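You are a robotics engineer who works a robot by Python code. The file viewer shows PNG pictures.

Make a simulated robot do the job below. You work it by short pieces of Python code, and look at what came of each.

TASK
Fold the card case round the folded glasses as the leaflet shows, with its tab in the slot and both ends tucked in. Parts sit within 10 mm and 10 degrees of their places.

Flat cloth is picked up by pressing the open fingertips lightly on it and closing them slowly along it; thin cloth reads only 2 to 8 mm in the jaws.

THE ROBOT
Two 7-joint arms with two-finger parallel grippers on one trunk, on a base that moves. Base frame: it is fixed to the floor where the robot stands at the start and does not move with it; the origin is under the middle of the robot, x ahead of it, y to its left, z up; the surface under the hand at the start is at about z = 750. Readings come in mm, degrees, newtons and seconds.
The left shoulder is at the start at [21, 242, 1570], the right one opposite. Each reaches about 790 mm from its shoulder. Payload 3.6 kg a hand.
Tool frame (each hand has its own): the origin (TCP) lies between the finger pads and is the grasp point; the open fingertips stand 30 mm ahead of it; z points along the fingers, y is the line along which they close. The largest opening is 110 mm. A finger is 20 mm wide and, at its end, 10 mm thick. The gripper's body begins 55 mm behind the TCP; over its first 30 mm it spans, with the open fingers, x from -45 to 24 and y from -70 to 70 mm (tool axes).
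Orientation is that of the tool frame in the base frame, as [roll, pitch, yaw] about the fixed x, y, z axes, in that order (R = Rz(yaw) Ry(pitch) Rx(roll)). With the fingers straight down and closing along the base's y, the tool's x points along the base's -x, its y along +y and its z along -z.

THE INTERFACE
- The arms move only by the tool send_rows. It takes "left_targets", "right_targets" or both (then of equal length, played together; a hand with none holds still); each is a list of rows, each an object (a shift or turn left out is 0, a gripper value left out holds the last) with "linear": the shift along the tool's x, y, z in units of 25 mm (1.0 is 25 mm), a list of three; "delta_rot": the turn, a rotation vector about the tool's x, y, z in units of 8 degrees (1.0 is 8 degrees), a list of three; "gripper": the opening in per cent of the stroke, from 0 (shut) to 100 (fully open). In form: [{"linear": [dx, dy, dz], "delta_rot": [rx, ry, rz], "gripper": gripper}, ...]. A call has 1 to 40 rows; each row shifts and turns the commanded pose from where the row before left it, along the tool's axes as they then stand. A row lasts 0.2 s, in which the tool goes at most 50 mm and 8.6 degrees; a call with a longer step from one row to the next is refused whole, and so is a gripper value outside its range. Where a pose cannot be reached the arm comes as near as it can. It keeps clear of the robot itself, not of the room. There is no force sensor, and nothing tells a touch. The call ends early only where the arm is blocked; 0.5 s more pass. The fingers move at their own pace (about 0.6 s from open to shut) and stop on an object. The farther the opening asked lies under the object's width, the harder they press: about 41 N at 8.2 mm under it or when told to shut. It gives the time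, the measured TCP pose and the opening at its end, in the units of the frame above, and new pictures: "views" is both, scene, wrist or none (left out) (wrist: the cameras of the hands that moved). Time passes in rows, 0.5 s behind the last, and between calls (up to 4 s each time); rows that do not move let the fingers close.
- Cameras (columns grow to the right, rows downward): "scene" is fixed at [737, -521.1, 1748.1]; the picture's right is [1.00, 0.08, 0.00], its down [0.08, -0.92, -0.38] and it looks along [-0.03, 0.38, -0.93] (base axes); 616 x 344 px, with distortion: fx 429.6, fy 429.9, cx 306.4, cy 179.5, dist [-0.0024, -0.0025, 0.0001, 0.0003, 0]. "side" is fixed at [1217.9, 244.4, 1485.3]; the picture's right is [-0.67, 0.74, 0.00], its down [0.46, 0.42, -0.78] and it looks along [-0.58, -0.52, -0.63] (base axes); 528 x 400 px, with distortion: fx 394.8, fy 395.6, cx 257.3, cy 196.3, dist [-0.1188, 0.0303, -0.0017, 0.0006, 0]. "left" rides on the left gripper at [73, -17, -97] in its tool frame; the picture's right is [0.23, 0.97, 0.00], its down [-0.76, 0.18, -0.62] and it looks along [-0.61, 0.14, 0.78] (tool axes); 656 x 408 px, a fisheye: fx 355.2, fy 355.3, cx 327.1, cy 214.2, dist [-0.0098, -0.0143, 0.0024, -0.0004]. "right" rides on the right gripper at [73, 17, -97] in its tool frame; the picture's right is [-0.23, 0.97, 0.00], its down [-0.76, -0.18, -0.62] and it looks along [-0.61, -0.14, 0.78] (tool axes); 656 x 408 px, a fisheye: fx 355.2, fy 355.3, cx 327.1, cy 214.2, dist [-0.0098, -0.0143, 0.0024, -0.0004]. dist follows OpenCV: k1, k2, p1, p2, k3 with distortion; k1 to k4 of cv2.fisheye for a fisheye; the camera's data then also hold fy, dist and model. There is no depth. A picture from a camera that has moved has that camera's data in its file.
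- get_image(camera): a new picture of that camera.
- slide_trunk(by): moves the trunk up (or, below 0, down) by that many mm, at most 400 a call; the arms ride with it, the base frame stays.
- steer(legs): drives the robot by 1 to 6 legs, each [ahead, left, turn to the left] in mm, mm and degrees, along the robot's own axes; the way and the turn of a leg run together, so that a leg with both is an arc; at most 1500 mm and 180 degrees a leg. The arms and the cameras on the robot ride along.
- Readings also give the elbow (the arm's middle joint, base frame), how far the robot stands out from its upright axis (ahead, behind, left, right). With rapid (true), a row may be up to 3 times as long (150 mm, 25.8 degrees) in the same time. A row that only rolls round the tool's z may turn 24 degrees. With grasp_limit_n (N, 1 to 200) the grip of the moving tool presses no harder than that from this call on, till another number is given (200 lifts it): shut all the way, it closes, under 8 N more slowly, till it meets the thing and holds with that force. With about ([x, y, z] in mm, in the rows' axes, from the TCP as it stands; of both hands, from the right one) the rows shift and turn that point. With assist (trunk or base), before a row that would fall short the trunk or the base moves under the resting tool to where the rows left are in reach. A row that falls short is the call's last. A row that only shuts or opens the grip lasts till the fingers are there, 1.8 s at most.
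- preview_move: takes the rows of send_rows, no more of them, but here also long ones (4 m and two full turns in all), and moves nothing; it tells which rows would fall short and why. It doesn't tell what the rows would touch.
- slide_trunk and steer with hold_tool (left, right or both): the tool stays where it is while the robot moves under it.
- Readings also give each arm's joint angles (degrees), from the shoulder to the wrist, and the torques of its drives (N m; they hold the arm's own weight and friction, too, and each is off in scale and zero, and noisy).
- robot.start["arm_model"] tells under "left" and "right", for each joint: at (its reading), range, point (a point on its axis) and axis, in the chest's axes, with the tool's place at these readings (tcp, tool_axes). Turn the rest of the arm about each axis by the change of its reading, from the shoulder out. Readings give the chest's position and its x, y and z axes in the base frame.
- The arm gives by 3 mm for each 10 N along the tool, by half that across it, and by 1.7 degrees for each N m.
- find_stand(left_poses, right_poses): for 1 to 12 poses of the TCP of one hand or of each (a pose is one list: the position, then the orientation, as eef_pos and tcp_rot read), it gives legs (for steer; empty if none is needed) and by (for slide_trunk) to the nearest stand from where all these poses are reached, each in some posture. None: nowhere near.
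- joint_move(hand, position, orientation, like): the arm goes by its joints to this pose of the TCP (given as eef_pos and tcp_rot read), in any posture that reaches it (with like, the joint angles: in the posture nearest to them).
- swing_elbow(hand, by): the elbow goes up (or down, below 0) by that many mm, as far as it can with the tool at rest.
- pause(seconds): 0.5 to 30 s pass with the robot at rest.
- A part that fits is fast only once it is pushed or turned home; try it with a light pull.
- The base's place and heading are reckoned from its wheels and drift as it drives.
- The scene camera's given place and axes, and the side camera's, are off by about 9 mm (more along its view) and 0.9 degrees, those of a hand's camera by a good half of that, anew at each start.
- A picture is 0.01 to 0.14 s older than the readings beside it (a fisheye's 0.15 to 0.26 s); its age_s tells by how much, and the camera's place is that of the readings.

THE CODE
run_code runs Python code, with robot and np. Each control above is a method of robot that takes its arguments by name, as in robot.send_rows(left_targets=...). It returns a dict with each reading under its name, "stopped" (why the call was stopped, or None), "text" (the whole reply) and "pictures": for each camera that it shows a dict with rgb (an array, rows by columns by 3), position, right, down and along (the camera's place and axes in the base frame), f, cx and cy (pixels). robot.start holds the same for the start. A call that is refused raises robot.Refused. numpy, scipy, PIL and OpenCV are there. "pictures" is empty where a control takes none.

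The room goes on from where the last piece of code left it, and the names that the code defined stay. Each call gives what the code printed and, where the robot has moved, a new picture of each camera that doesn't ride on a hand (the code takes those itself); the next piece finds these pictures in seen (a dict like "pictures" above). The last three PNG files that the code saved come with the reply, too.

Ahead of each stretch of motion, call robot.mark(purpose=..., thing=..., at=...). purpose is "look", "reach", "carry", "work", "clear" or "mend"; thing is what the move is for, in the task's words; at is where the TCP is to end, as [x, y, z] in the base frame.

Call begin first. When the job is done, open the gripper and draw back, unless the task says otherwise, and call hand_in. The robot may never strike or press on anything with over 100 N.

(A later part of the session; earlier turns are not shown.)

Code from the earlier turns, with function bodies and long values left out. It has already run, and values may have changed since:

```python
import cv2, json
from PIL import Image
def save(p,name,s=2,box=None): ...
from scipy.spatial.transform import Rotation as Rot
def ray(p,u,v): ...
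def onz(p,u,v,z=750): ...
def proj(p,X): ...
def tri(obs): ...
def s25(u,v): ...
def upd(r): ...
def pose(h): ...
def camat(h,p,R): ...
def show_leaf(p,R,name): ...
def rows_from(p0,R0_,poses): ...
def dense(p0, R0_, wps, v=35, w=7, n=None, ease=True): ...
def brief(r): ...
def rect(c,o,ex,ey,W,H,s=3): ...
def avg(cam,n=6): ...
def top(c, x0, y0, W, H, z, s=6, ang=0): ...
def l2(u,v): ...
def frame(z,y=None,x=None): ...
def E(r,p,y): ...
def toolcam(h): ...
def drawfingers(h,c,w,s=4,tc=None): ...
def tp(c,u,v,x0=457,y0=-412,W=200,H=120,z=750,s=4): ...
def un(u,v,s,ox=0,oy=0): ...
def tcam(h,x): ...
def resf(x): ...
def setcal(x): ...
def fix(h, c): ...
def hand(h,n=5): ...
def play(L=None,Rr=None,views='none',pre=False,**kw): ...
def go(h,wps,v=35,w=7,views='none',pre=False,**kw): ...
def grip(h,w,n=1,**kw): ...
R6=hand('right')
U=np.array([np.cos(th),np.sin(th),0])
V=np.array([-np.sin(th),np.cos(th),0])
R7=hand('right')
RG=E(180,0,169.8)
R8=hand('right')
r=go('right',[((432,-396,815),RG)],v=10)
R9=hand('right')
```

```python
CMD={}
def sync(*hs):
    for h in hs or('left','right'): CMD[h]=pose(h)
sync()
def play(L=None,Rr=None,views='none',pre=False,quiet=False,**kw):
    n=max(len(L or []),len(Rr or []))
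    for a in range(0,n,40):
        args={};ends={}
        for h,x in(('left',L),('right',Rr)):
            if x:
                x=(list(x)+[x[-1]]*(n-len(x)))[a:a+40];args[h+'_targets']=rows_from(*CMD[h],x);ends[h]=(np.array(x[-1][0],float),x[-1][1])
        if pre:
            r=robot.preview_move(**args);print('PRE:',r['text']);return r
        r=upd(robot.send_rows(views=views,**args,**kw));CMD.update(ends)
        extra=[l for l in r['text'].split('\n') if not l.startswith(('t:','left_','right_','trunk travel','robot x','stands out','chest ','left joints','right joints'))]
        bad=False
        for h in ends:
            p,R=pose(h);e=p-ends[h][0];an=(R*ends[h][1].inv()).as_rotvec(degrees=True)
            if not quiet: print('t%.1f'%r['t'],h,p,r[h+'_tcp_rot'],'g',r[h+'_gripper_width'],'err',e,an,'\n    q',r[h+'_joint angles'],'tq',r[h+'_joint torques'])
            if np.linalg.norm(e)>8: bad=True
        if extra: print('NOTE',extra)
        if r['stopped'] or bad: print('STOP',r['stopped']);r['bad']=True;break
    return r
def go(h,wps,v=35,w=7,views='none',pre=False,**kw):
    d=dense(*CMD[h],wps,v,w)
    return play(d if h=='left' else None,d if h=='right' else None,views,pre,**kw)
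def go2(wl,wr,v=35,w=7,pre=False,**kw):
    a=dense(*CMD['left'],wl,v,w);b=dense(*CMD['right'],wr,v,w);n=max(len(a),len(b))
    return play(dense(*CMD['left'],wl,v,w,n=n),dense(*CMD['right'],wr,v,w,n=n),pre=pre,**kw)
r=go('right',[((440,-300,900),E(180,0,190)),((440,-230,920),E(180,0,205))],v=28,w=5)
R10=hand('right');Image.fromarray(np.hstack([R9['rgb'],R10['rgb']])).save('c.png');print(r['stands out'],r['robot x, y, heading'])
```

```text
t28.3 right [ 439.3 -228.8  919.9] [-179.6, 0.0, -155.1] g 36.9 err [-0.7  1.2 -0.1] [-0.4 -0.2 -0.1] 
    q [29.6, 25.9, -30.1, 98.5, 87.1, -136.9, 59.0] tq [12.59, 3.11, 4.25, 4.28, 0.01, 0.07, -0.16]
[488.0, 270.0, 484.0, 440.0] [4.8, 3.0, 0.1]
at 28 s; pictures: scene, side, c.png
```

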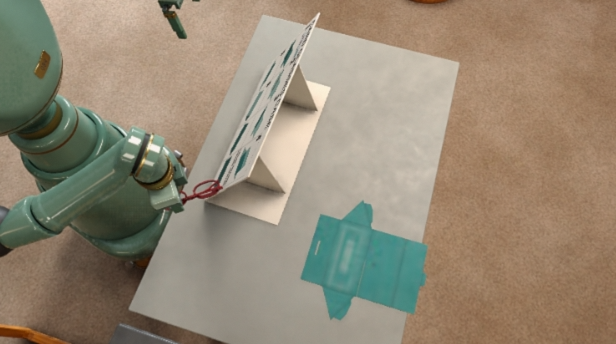

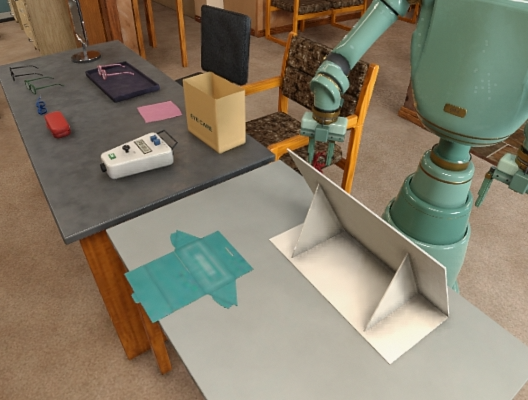

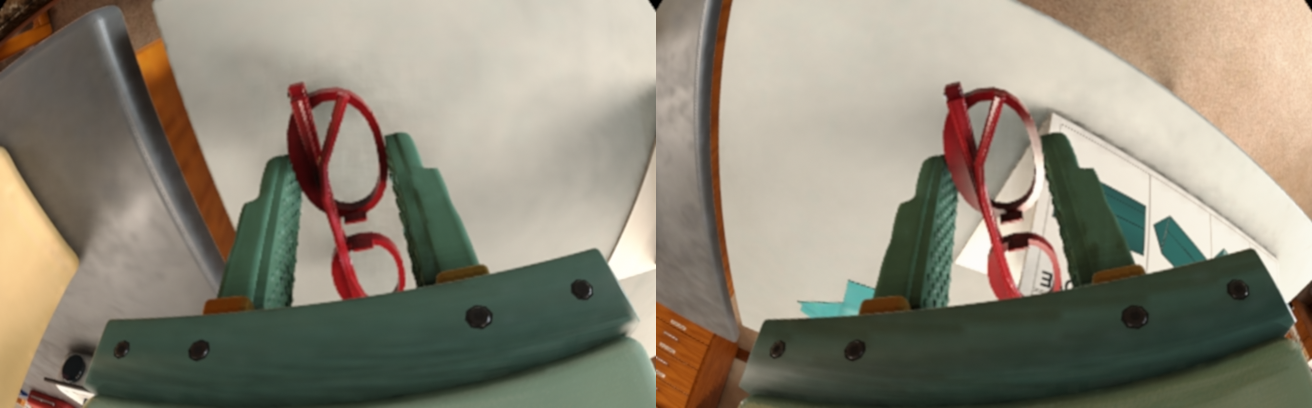

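```python
robot.mark(purpose='carry',thing='glasses',at=[813,-260,782])
r=upd(robot.steer(legs=[[20,502,-12.4],[0,718,-90],[0,593,0],[0,718,-90],[85,605,0]]));print(r['text']);sync()
x,y,hd=r['robot x, y, heading'];print(np.array([x,y,0])@U,np.array([x,y,0])@V)
R11=hand('right');L11=hand('left');save(R11,'r.png');save(L11,'l.png')
```

```text
t: 47.1
left_eef_pos: [853.8, -544.5, 960.8]
left_tcp_rot: [179.9, 5.2, -19.1]
left_gripper_width: 109.8
left_joint angles: [25.4, 35.1, -31.8, 118.1, 94.6, -139.5, 92.0]
left_joint torques: [13.78, 2.9, 5.61, 5.34, -0.05, -0.1, 0.0]
left_elbow: [1032.4, -773.3, 1060.5]
right_eef_pos: [916.1, -88.1, 919.6]
right_tcp_rot: [-179.7, 0.0, 10.7]
right_gripper_width: 36.9
right_joint angles: [29.6, 25.9, -30.1, 98.4, 87.0, -136.8, 59.0]
right_joint torques: [11.8, 3.36, 4.29, 4.8, -0.02, 0.05, -0.21]
right_elbow: [1191.0, -16.0, 1049.6]
trunk travel left (down, up): [-410.0, 354.0]
robot x, y, heading: [1288.2, -416.8, 166.0]
stands out: [488.0, 287.0, 483.0, 440.0]
chest position: [1263.0, -409.2, 1296.0]
chest axes: [[-0.9683, 0.2404, -0.0677], [-0.2409, -0.9705, 0.0006], [-0.0655, 0.0168, 0.9977]]
cut short: leg 2, 4
1347.421173986917 -132.80685182519306
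at 47 s; pictures: scene, side, r.png, l.png
```

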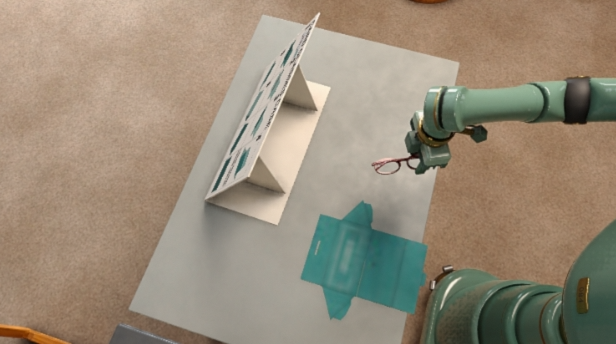

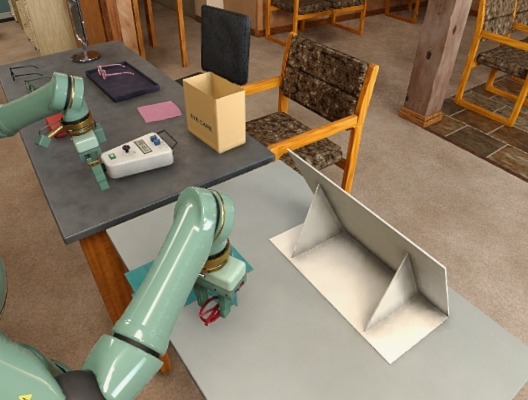

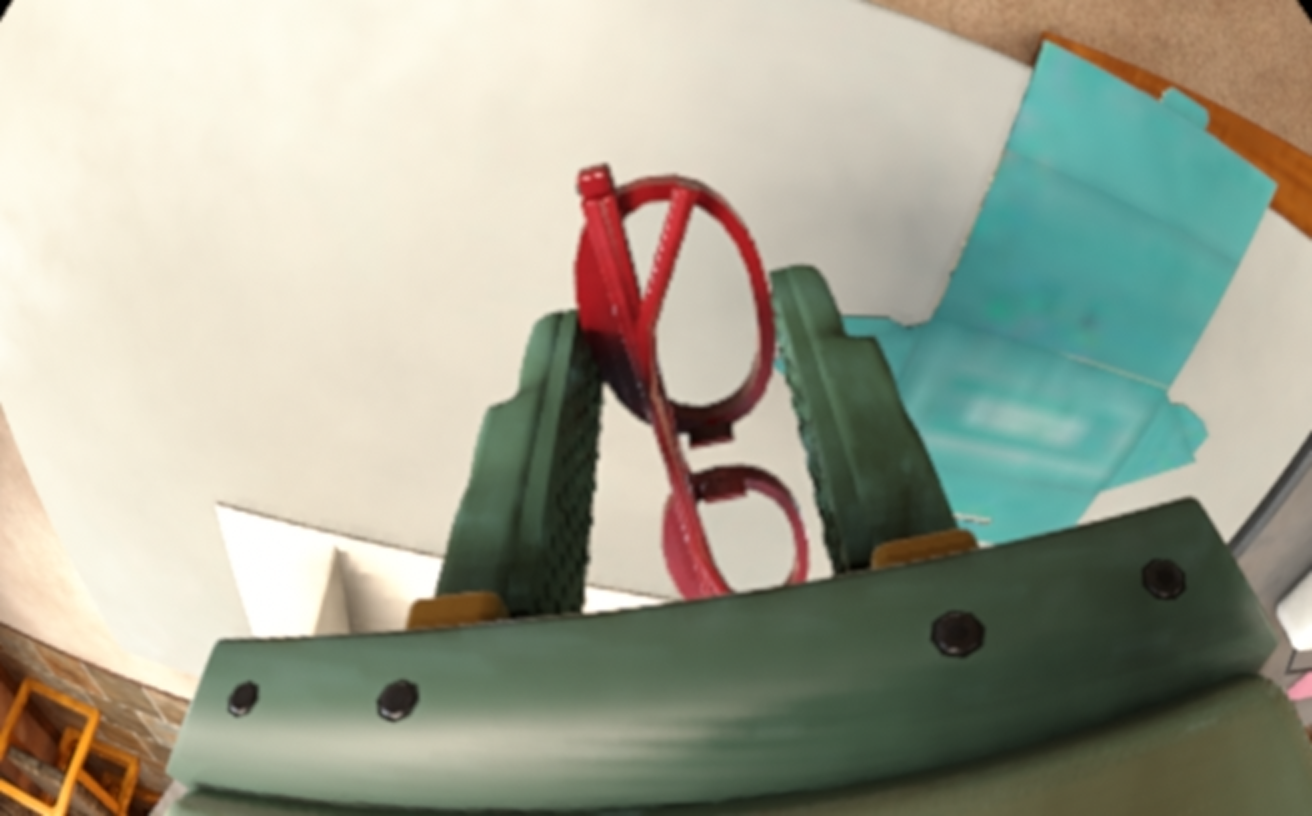

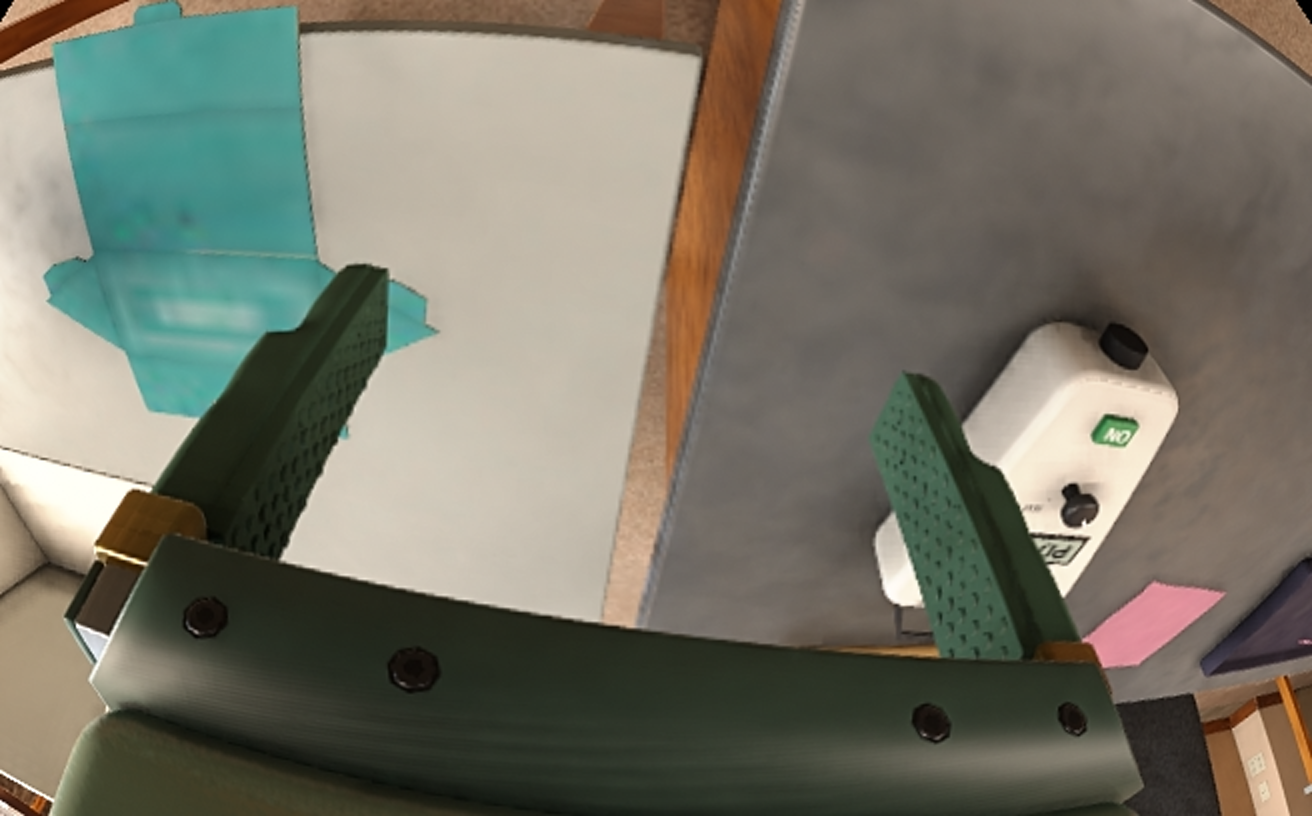

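```python
print(r['stopped'])
cL={'lid+':(55,43),'lid-':(298,7),'bk+':(92,256),'bk-':(318,259),'fr+':(148,410),'ap-':(438,331),'ap+':(48,301)}
cR={'lid+':(1046,41),'lid-':(1277,185),'bk+':(930,321),'bk-':(1168,390),'ap-':(1194,461)}
for k in cL:
    a=onz(L11,*un(*cL[k],2),751)
    if k in cR: print(k,a,onz(R11,*un(*cR[k],2),751),tri([(L11,*un(*cL[k],2)),(R11,*un(*cR[k],2))]))
    else: print(k,a)
ims=[top(c,850,-310,340,340,751,2.3,-12.3) for c in(L11,R11)]
Image.fromarray(np.hstack(ims)).save('b.png')
save(L11,'l.png',7,(10,0,230,225))
```

```text
None
lid+ [ 966.3 -237.4  751. ] [ 965.2 -235.1  751. ] (array([ 965.8, -235.9,  749.7]), [0.7, 0.7])
lid- [ 925.9 -393.4  751. ] [ 924.1 -394.5  751. ] (array([ 925.2, -393.6,  751.7]), [0.8, 0.8])
bk+ [ 834.4 -197.5  751. ] [ 834.4 -201.5  751. ] (array([ 835.5, -200.5,  753.3]), [0.3, 0.3])
bk- [ 796.7 -360.2  751. ] [ 794.7 -361.8  751. ] (array([ 796.3, -360.5,  751.9]), [0.8, 0.8])
fr+ [ 710.6 -168.2  751. ]
ap- [ 742.3 -413.6  751. ] [ 738.9 -414.7  751. ] (array([ 741.1, -413.3,  751.5]), [1.3, 1.3])
ap+ [ 814.4 -129.   751. ]
at 47 s; pictures: b.png, l.png
```

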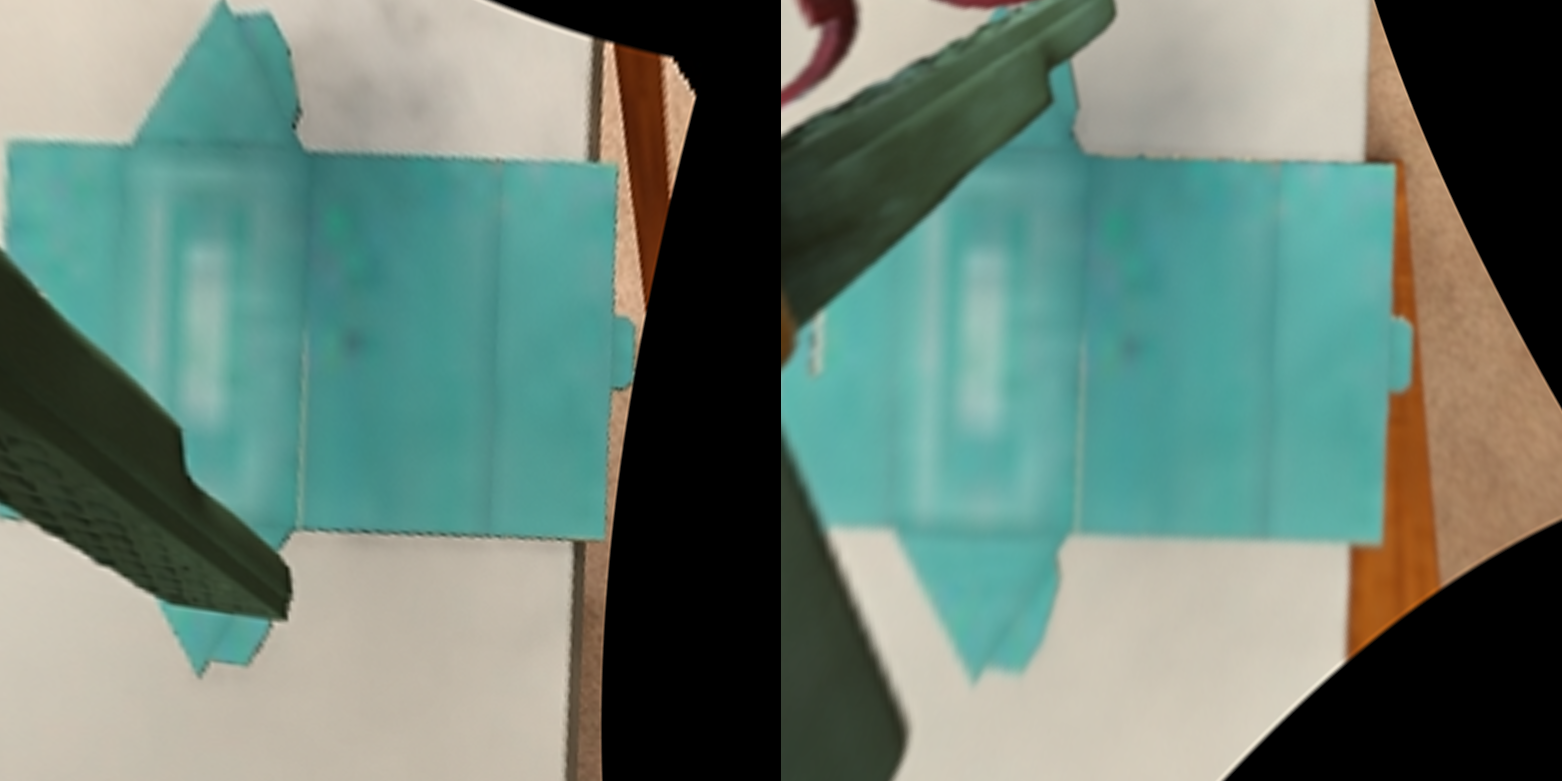

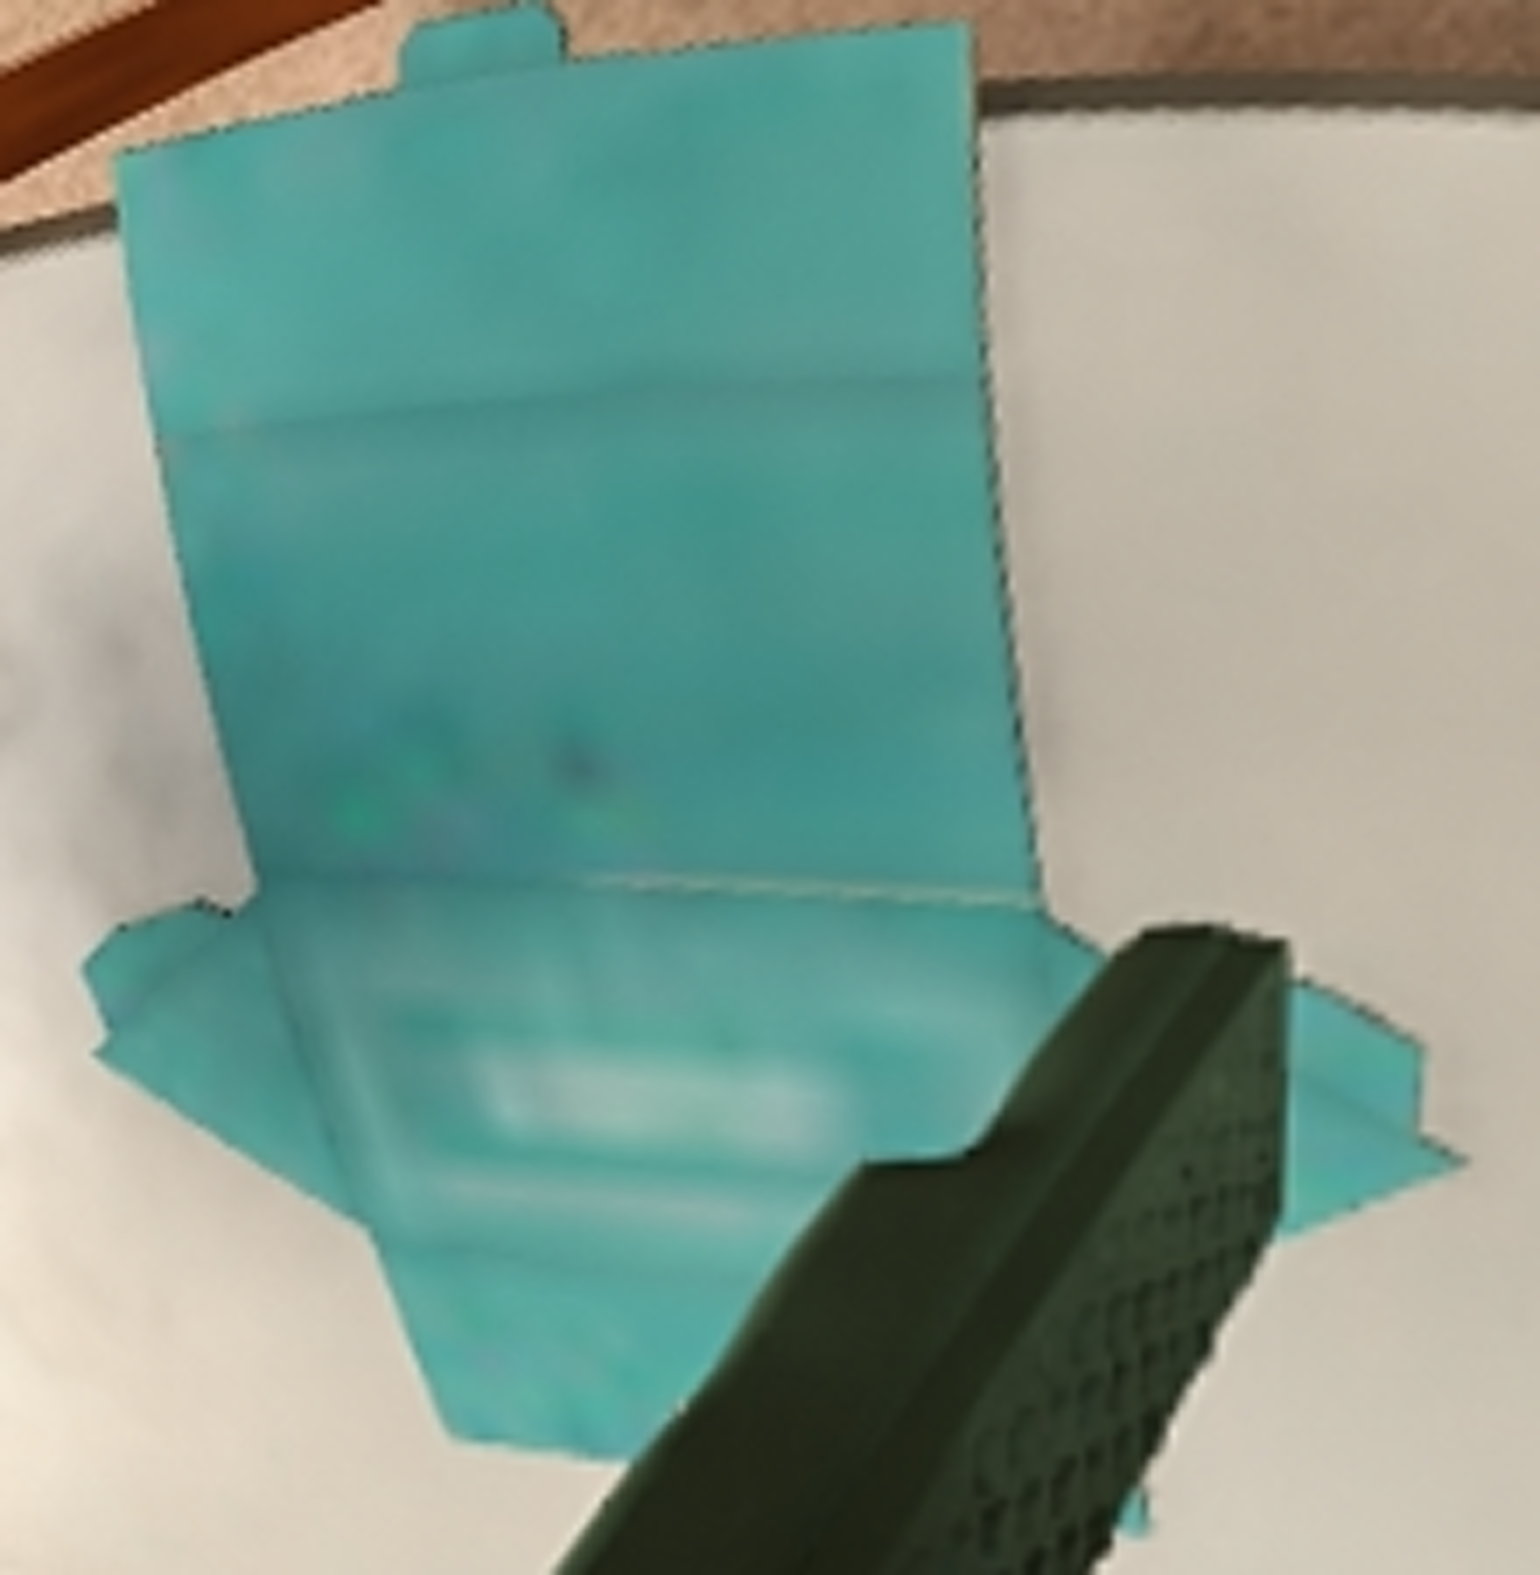

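```python
CC=np.array([777.3,-271.2,750.]);CA=-14.2
def RC(): return Rot.from_euler('z',CA,degrees=True)
def W(a,b,z=0): return CC+RC().apply([a,b,z])
def Wi(p): return RC().inv().apply(np.array(p,float)-CC)
def HR(yaw,lean=0,toward=0):
    # fingers down, tool x at 'yaw' in the card frame; the hand's top leans by 'lean' toward card direction 'toward'
    ax=np.array([-np.sin(np.radians(toward)),np.cos(np.radians(toward)),0])
    return RC()*Rot.from_rotvec(ax*lean,degrees=True)*E(180,0,yaw)
def TIP(pt,R,off=(0,0,30)): return W(*pt)-R.apply(off)
robot.mark(purpose='carry',thing='glasses',at=W(0,34.5,31.5).tolist())
r=upd(robot.slide_trunk(by=-90));sync();brief(r);print(Wi(r['chest position']),r['chest axes'])
RP=HR(90)
wr=[(W(0,40,62),RP),(W(0,34.5,50),RP,None,12)]
go('right',wr,v=25,w=7,pre=True)
```

```text
t 48.8 stopped None
 left [854.6, -544.6, 871.3] [179.9, 5.2, -19.1] g109.8 q[50.3, 52.9, -63.8, 123.0, 91.4, -110.0, 93.0]
 right [917.5, -88.1, 830.9] [-179.7, -0.1, 10.8] g36.9 q[48.1, 43.1, -59.0, 104.0, 92.0, -112.1, 62.5]
[484.5 -15.7 456.3] [[-0.9623, 0.2389, -0.1299], [-0.2409, -0.9705, 0.0], [-0.126, 0.0313, 0.9915]]
PRE: every row is in reach
at 49 s; pictures: scene, side
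```

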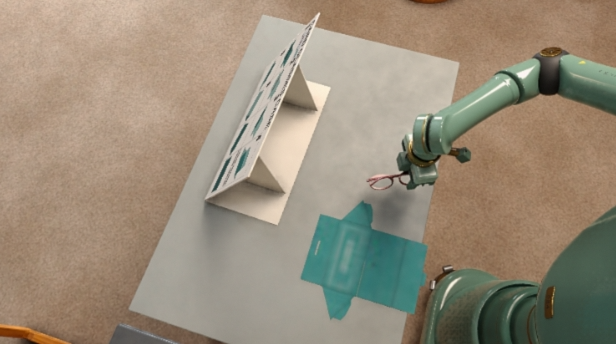

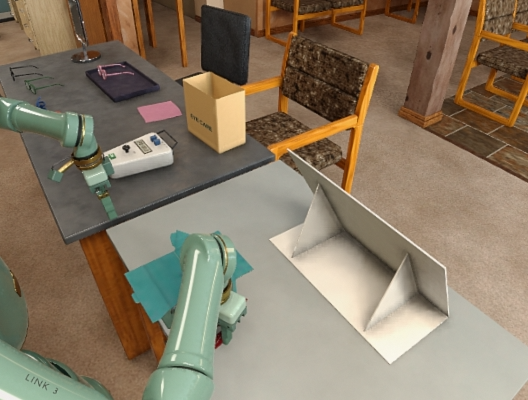

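```python
R12=hand('right');L12=hand('left')
r=go('right',wr,v=25,w=7)
R13=hand('right');L13=hand('left')
def ctop(c,a0,b0,Wd,H,z=1,s=4,grid=True):
    im=rect(c,W(a0-Wd/2,b0+H/2,z),RC().apply([1,0,0]),RC().apply([0,-1,0]),Wd,H,s).copy()
    if grid:
        for a in np.arange(np.ceil((a0-Wd/2)/10)*10,a0+Wd/2,10):
            for b in np.arange(np.ceil((b0-H/2)/10)*10,b0+H/2,10):
                q=(int(round((a-a0+Wd/2)*s)),int(round((b0+H/2-b)*s)))
                cv2.circle(im,q,2 if(a%50==0 and b%50==0) else 1,(255,0,255) if(a%50==0 and b%50==0) else (0,0,0),-1)
                if a%50==0 and b%50==0: cv2.putText(im,'%d,%d'%(a,b),(q[0]+3,q[1]-3),0,.4,(255,0,255),1)
    return im
Image.fromarray(np.hstack([ctop(c,40,0,300,320,1,2.6) for c in(R13,L13)])).save('b.png')
save(R13,'r.png');save(L13,'l.png')
```

```text
t51.6 right [ 785.6 -236.5  797.9] [-179.7, 0.0, 75.8] g 36.9 err [-0.2  1.3 -2.1] [ 0.1  0.3 -0. ] 
    q [59.6, 6.6, -65.0, 62.0, 81.1, -105.2, -8.6] tq [15.98, -0.81, 4.42, 3.59, -0.06, -0.06, -0.14]
at 52 s; pictures: scene, side, b.png, r.png, l.png
```

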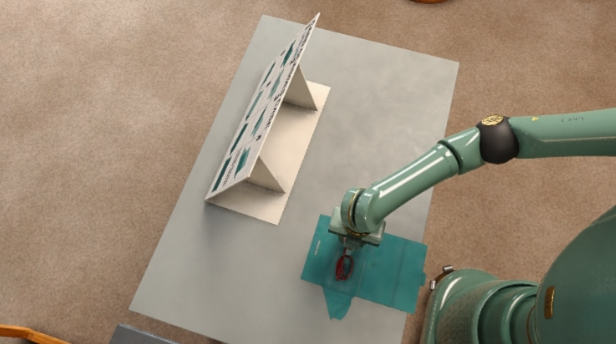

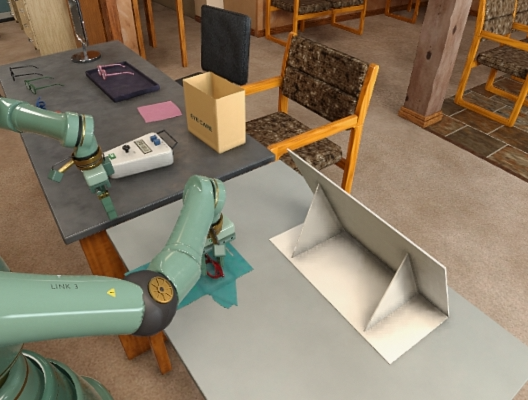

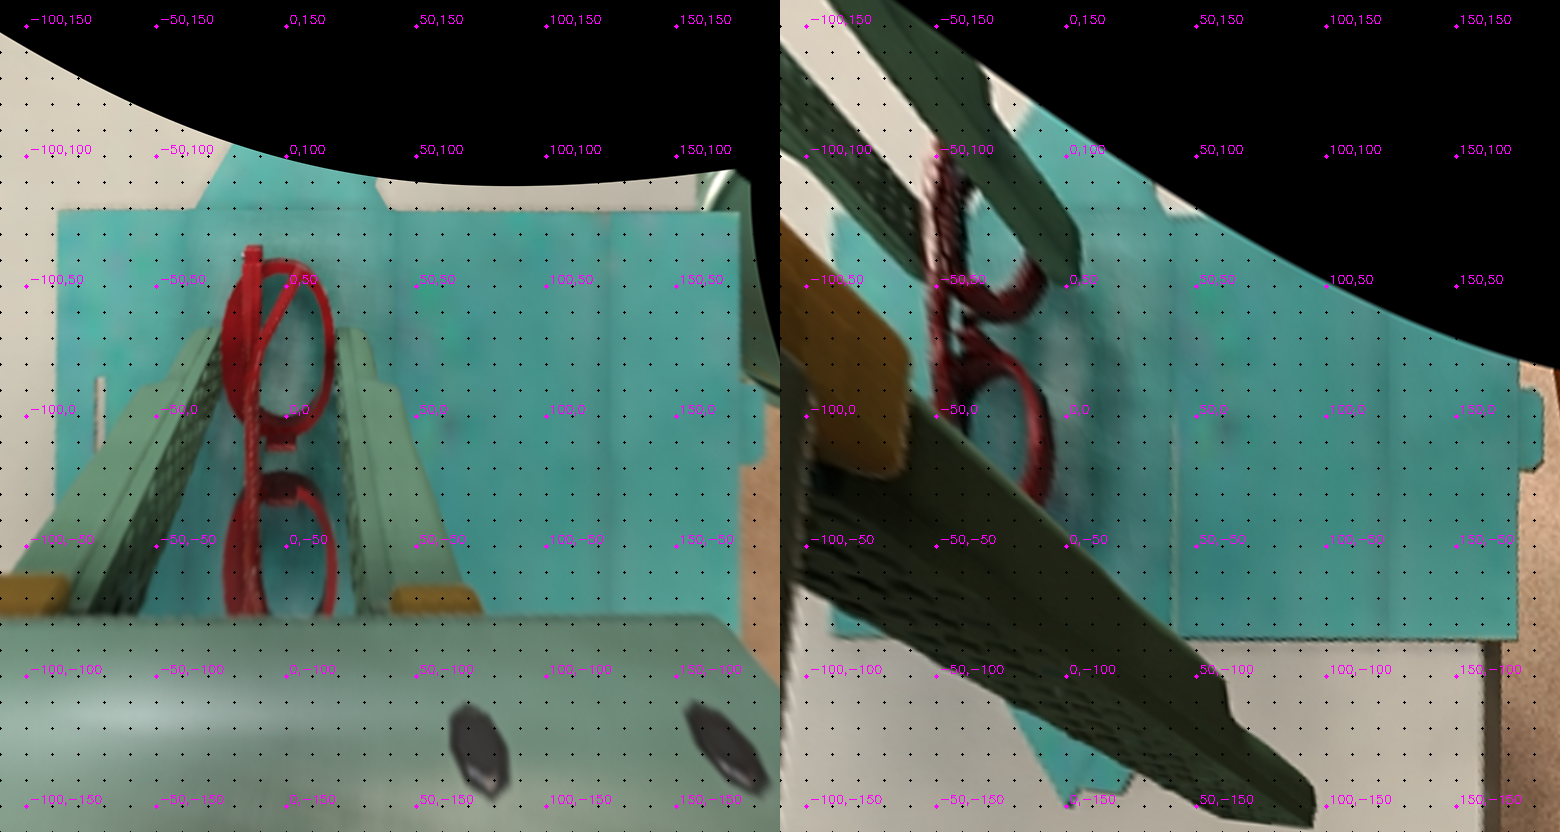

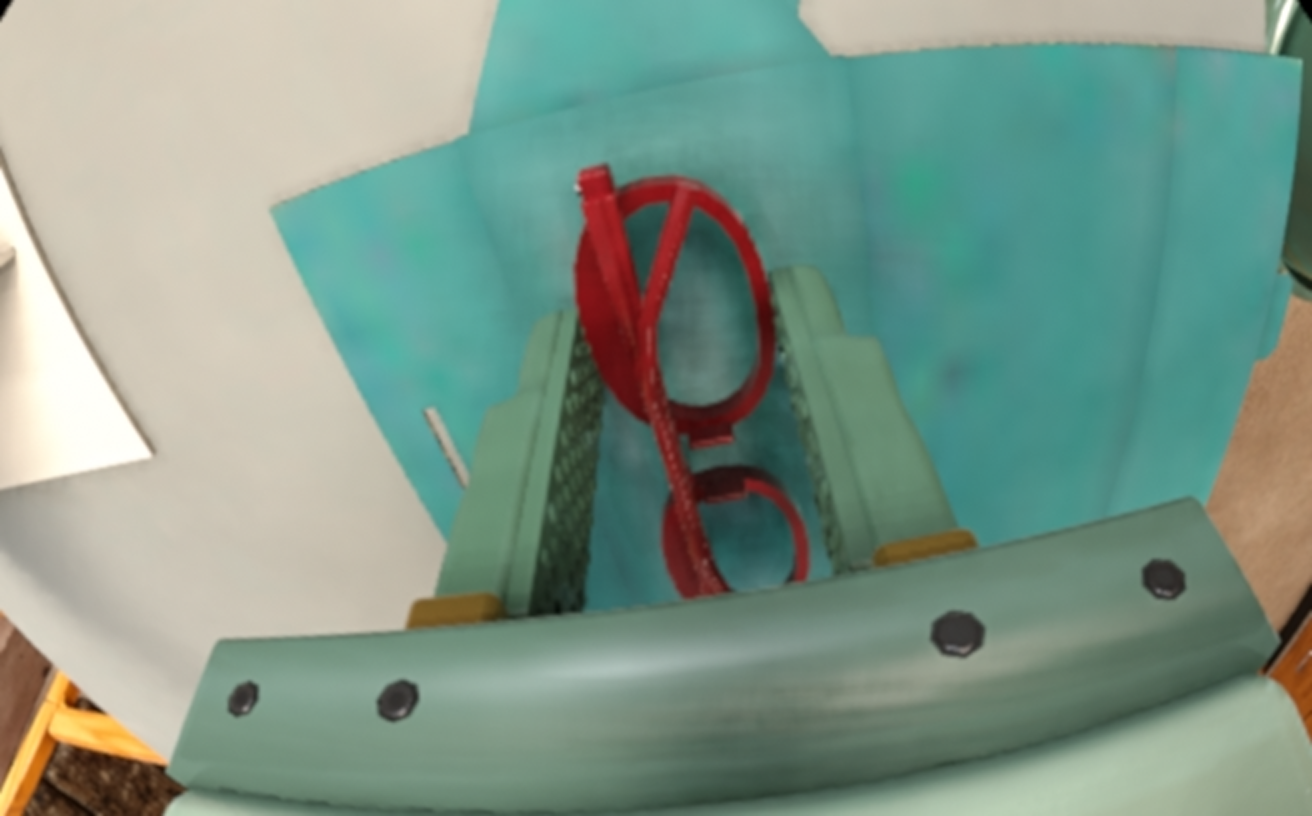

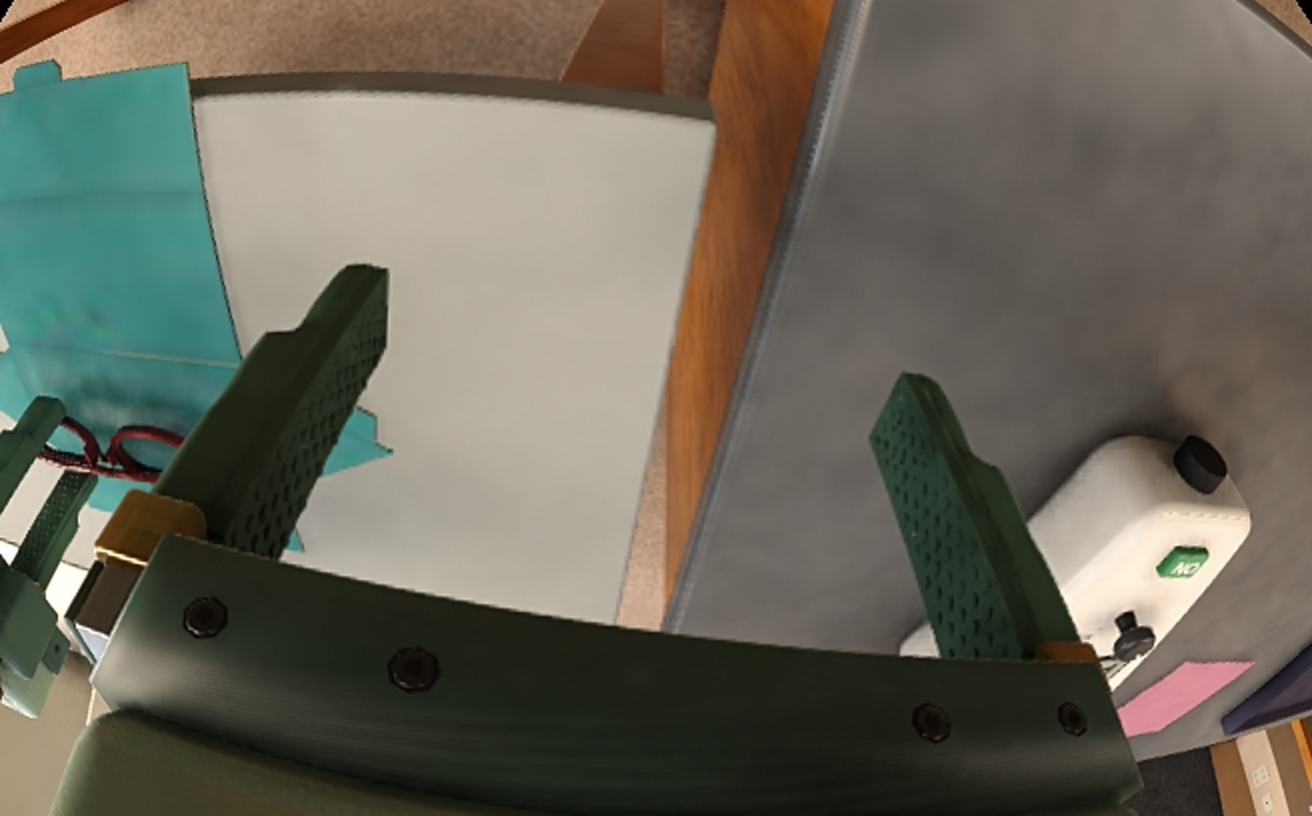

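```python
CC=W(1.7,-2.5,0)
r=go('right',[(W(0.3,33.5,42),RP),(W(0.3,33.5,33),RP,None,4)],v=8)
print(Wi(pose('right')[0]))
R14=hand('right')
Image.fromarray(np.hstack([ctop(R14,0,20,130,170,z,5) for z in(1,6)])).save('b.png')
```

```text
t52.7 right [ 784.8 -240.1  782.3] [-179.7, -0.1, 75.6] g 36.9 err [-2.   1.5 -0.7] [ 0.2  0.3 -0.2] 
    q [58.7, 5.1, -65.5, 58.7, 78.8, -101.9, -11.0] tq [14.9, -1.67, 4.21, 2.87, 0.14, 0.12, -0.17]
[-2.1 34.5 32.3]
at 53 s; pictures: scene, side, b.png
```

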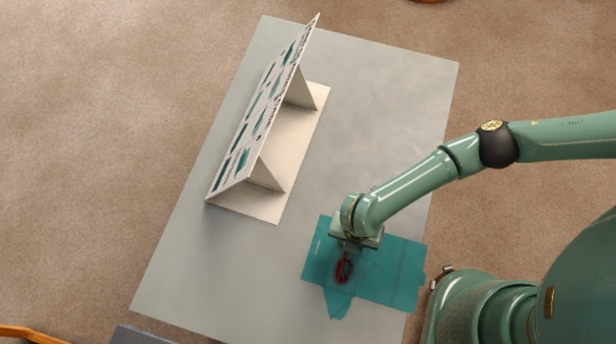

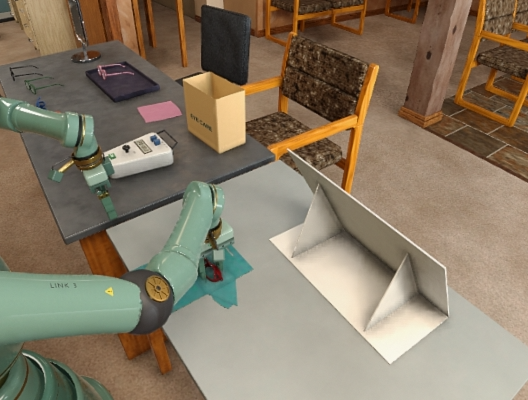

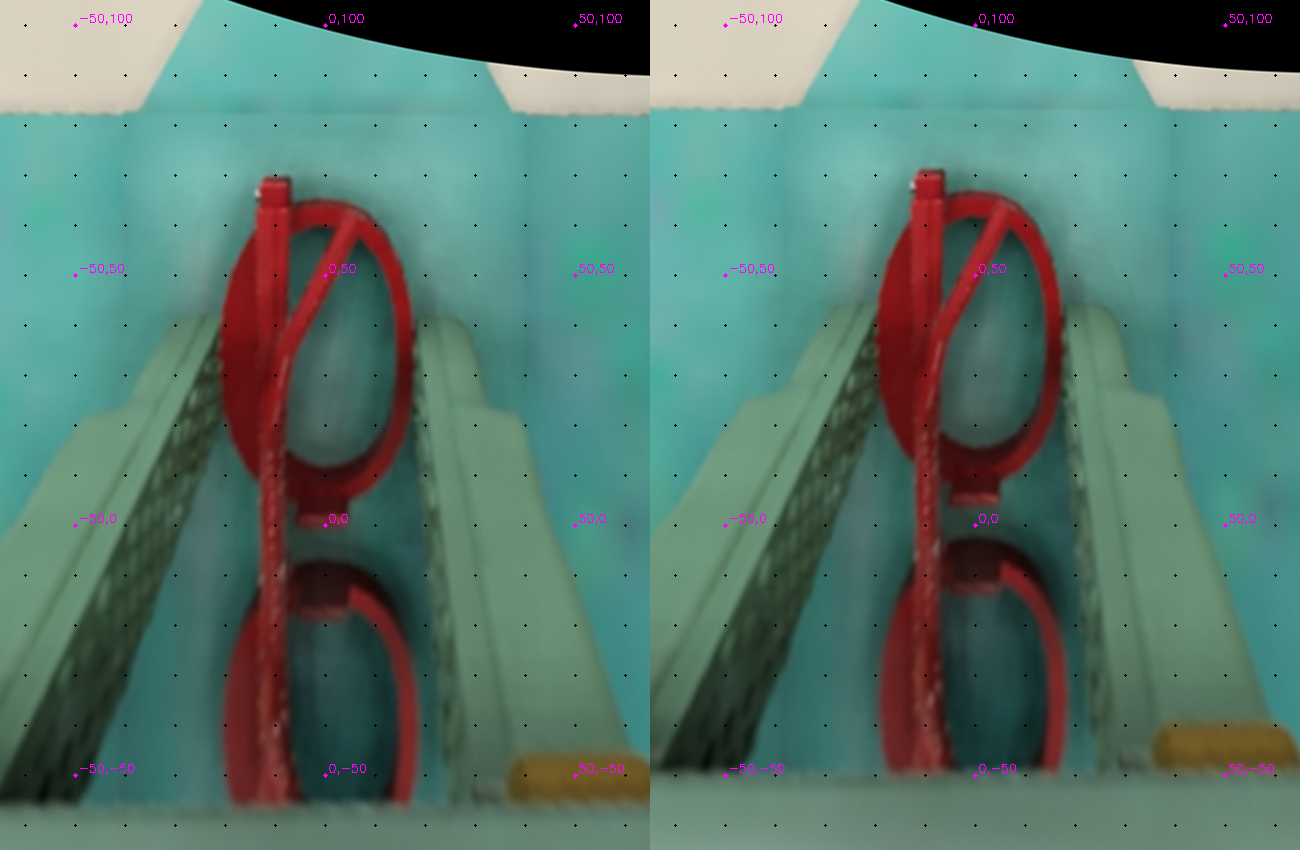

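```python
robot.mark(purpose='clear',thing='glasses',at=W(0,38,75).tolist())
r=go('right',[(W(1.3,33.5,32.2),RP)])
r=grip('right',52)
r=go('right',[(W(1.3,35,45),RP,None,8),(W(20,50,80),RP)],v=25)
R15=hand('right')
Image.fromarray(np.hstack([ctop(R15,0,0,130,200,z,4.5) for z in(1,6)])).save('b.png')
def boxes(w,h):
    cy=-17 if h=='left' else 17
    B=[((-45,24),(-70,70),(-85,-55)),((-48,35),(-70,70),(-130,-85)),((-42,42),(-42,42),(-230,-130)),((48,100),(cy-25,cy+25),(-150,-82))]
    for s in(1,-1):
        B.append(((-10,10),tuple(sorted((s*w/2,s*(w/2+10)))),(8,30)));B.append(((-11,11),tuple(sorted((s*w/2,s*(w/2+18)))),(-55,8)))
    return B
def boxpts(B,st=5):
    out=[]
    for bx in B:
        g=[np.linspace(lo,hi,max(2,int((hi-lo)/st)+1)) for lo,hi in bx]
        G=np.stack(np.meshgrid(*g,indexing='ij'),-1);m=np.zeros(G.shape[:3],bool);m[[0,-1]]=1;m[:,[0,-1]]=1;m[:,:,[0,-1]]=1
        out.append(G[m])
    return np.vstack(out)
def bdist(B,X):
    return np.array([np.linalg.norm(np.maximum(np.maximum(np.array([b[0] for b in bx])-X,X-np.array([b[1] for b in bx])),0),axis=1).min() for bx in B])
def clear(pl,wl,pr,wr):
    X=pl[0]+pl[1].apply(boxpts(boxes(wl,'left')));d=bdist(boxes(wr,'right'),pr[1].inv().apply(X-pr[0]))
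    return d.round(0)
def low(pp,w,h): return [round(float((pp[0]+pp[1].apply(boxpts([b],50)))[:,2].min()-750),1) for b in boxes(w,h)]
RH=HR(90,35,90);RT=HR(0,20,0)
hold=(TIP((148,66,1),RH,(10,0,30)),RH)
for pt in[(190,0,-8),(170,0,6)]: print(clear((TIP(pt,RT,(-10,0,30)),RT),0,hold,0))
print(low(hold,0,'right'))
wl=[(TIP((200,-60,45),RT,(-10,0,30)),RT,0),(TIP((192,0,10),RT,(-10,0,30)),RT,0,25),(TIP((188,0,-6),RT,(-10,0,30)),RT,0,10)]
wr=[(TIP((140,66,25),RH,(10,0,30)),RH,0),(TIP((148,66,5),RH,(10,0,30)),RH,0,10)]
go2(wl,wr,v=30,pre=True)
```

```text
t53.4 right [ 785.3 -241.9  781.5] [-179.7, -0.1, 75.6] g 36.9 err [-2.5 -0.  -0.7] [ 0.2  0.3 -0.2] 
    q [58.7, 5.1, -65.6, 58.9, 78.8, -102.0, -10.7] tq [14.73, -1.1, 3.91, 3.31, 0.08, -0.09, -0.12]
t 53.9 stopped None
 left [854.1, -544.9, 870.4] [180.0, 5.2, -19.1] g109.8 q[50.2, 52.9, -63.7, 122.9, 91.4, -110.0, 92.9]
 right [787.4, -242.4, 781.3] [-179.8, -0.1, 75.6] g51.7 q[58.6, 5.2, -65.5, 59.1, 78.9, -102.2, -10.6]
t55.5 right [ 809.1 -229.3  827.3] [-179.7, -0.1, 75.6] g 51.8 err [-0.9  1.2 -2.7] [ 0.2  0.3 -0.2] 
    q [59.0, 12.6, -64.8, 75.4, 87.1, -113.4, 0.8] tq [15.93, -1.04, 5.43, 3.18, -0.01, -0.07, -0.19]
[ 0. 14. 49. 92. 50. 31. 58. 45.]
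[ 0. 14. 45. 93. 39. 31. 45. 36.]
[62.6, 80.9, 113.7, 41.1, 1.0, 18.4, 1.0, 18.4]
PRE: every row is in reach
at 56 s; pictures: scene, side, b.png
```

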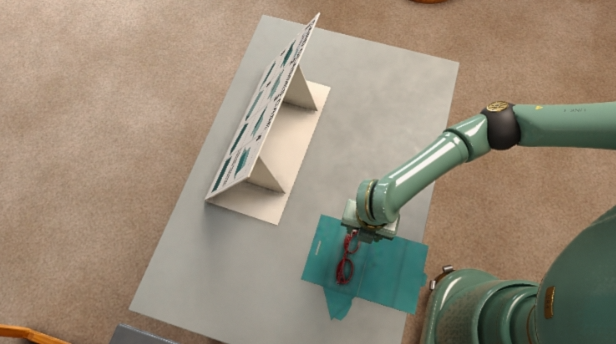

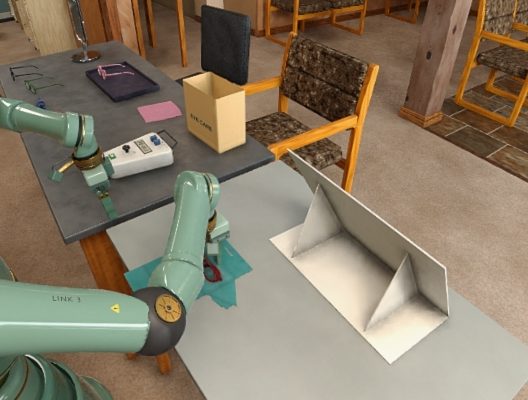

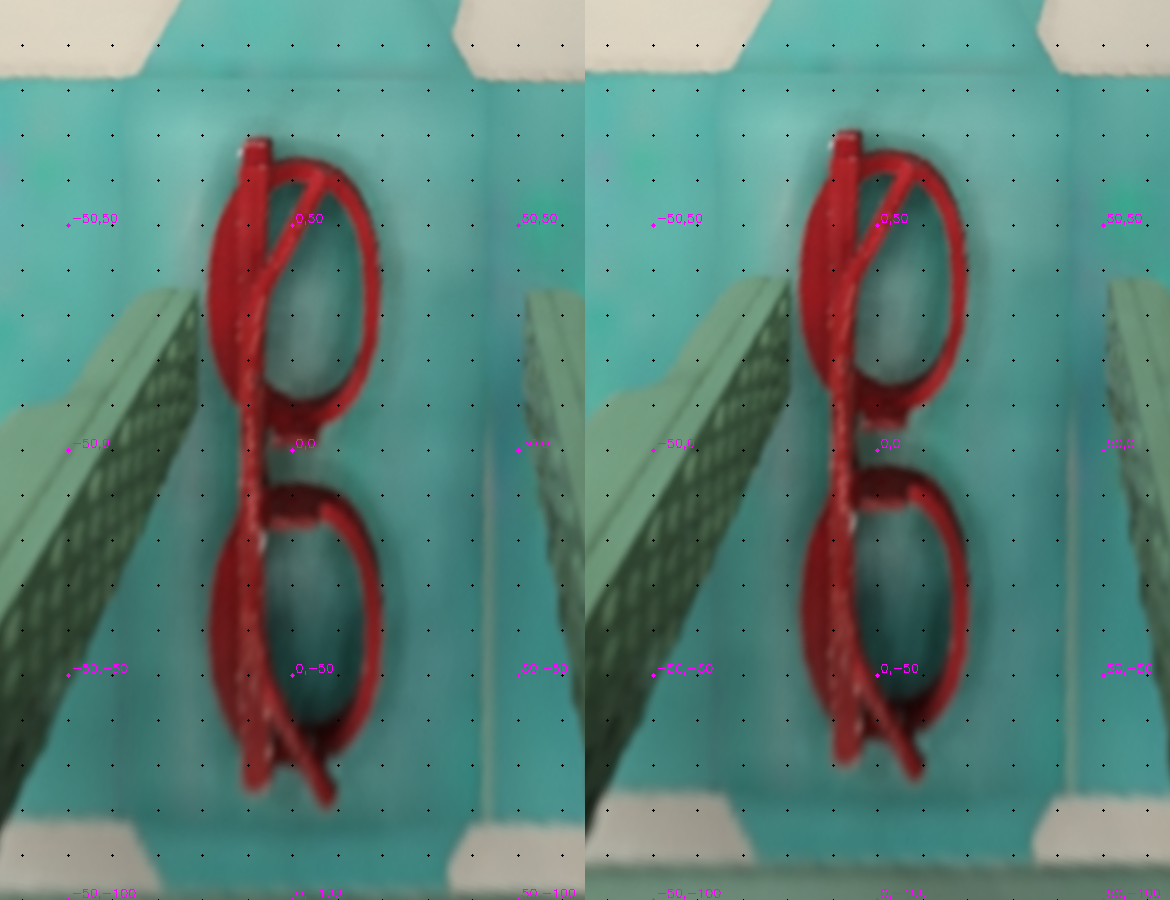

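```python
RH=HR(90,40,90);RT=HR(0,20,0)
hold=(TIP((148,75,1),RH,(10,0,30)),RH)
for pt in[(190,-2,-8),(170,-2,6)]: print(clear((TIP(pt,RT,(-10,0,30)),RT),0,hold,0))
print(low(hold,0,'right'))
CMD['right']=(CMD['right'][0]+(-0.7,1.0,-1.8),CMD['right'][1])
wl=[(TIP((200,-70,45),RT,(-10,0,30)),RT,0),(TIP((194,-2,12),RT,(-10,0,30)),RT,0,25),(TIP((190,-2,-6),RT,(-10,0,30)),RT,0,10)]
wr=[(TIP((140,75,28),RH,(10,0,30)),RH,0),(TIP((148,75,6),RH,(10,0,30)),RH,0,10)]
a=dense(*CMD['left'],wl,30);b=dense(*CMD['right'],wr,30,n=len(a))
print([clear(x[:2],40,y[:2],20).min() for x,y in zip(a,b)])
robot.mark(purpose='reach',thing='tab of the card case',at=wl[-1][0].tolist())
r=play(a,b)
R16=hand('right');L16=hand('left')
save(R16,'r.png');save(L16,'l.png')
Image.fromarray(np.hstack([ctop(c,150,0,130,200,1,5) for c in(R16,L16)])).save('b.png')
```

```text
[ 20.  36.  72. 110.  58.  43.  65.  54.]
[ 20.  36.  70. 111.  49.  45.  54.  50.]
[57.1, 73.0, 103.0, 28.9, 1.0, 17.2, 1.0, 17.2]
[np.float64(168.0), np.float64(154.0), np.float64(141.0), np.float64(124.0), np.float64(108.0), np.float64(93.0), np.float64(77.0), np.float64(64.0), np.float64(52.0), np.float64(30.0), np.float64(20.0), np.float64(20.0), np.float64(20.0)]
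t58.6 left [ 980.1 -327.9  768.6] [179.8, 19.9, -14.3] g 0.1 err [-1.  -0.5 -0.2] [-0.2 -0.1 -0. ] 
    q [40.4, 11.7, -86.5, 106.2, 52.9, -116.9, 126.5] tq [11.36, -2.91, 5.38, 6.78, -0.4, -0.08, -0.09]
t58.6 right [ 942.6 -226.5  785.1] [-179.7, 40.0, 76.1] g 0.2 err [-0.5 -0.1 -0.3] [0.1 0.2 0.1] 
    q [24.0, 36.5, -45.1, 104.0, 88.7, -73.7, -33.1] tq [9.27, 3.45, 4.4, 4.59, 0.36, 0.36, -0.14]
at 59 s; pictures: scene, side, r.png, l.png, b.png
```

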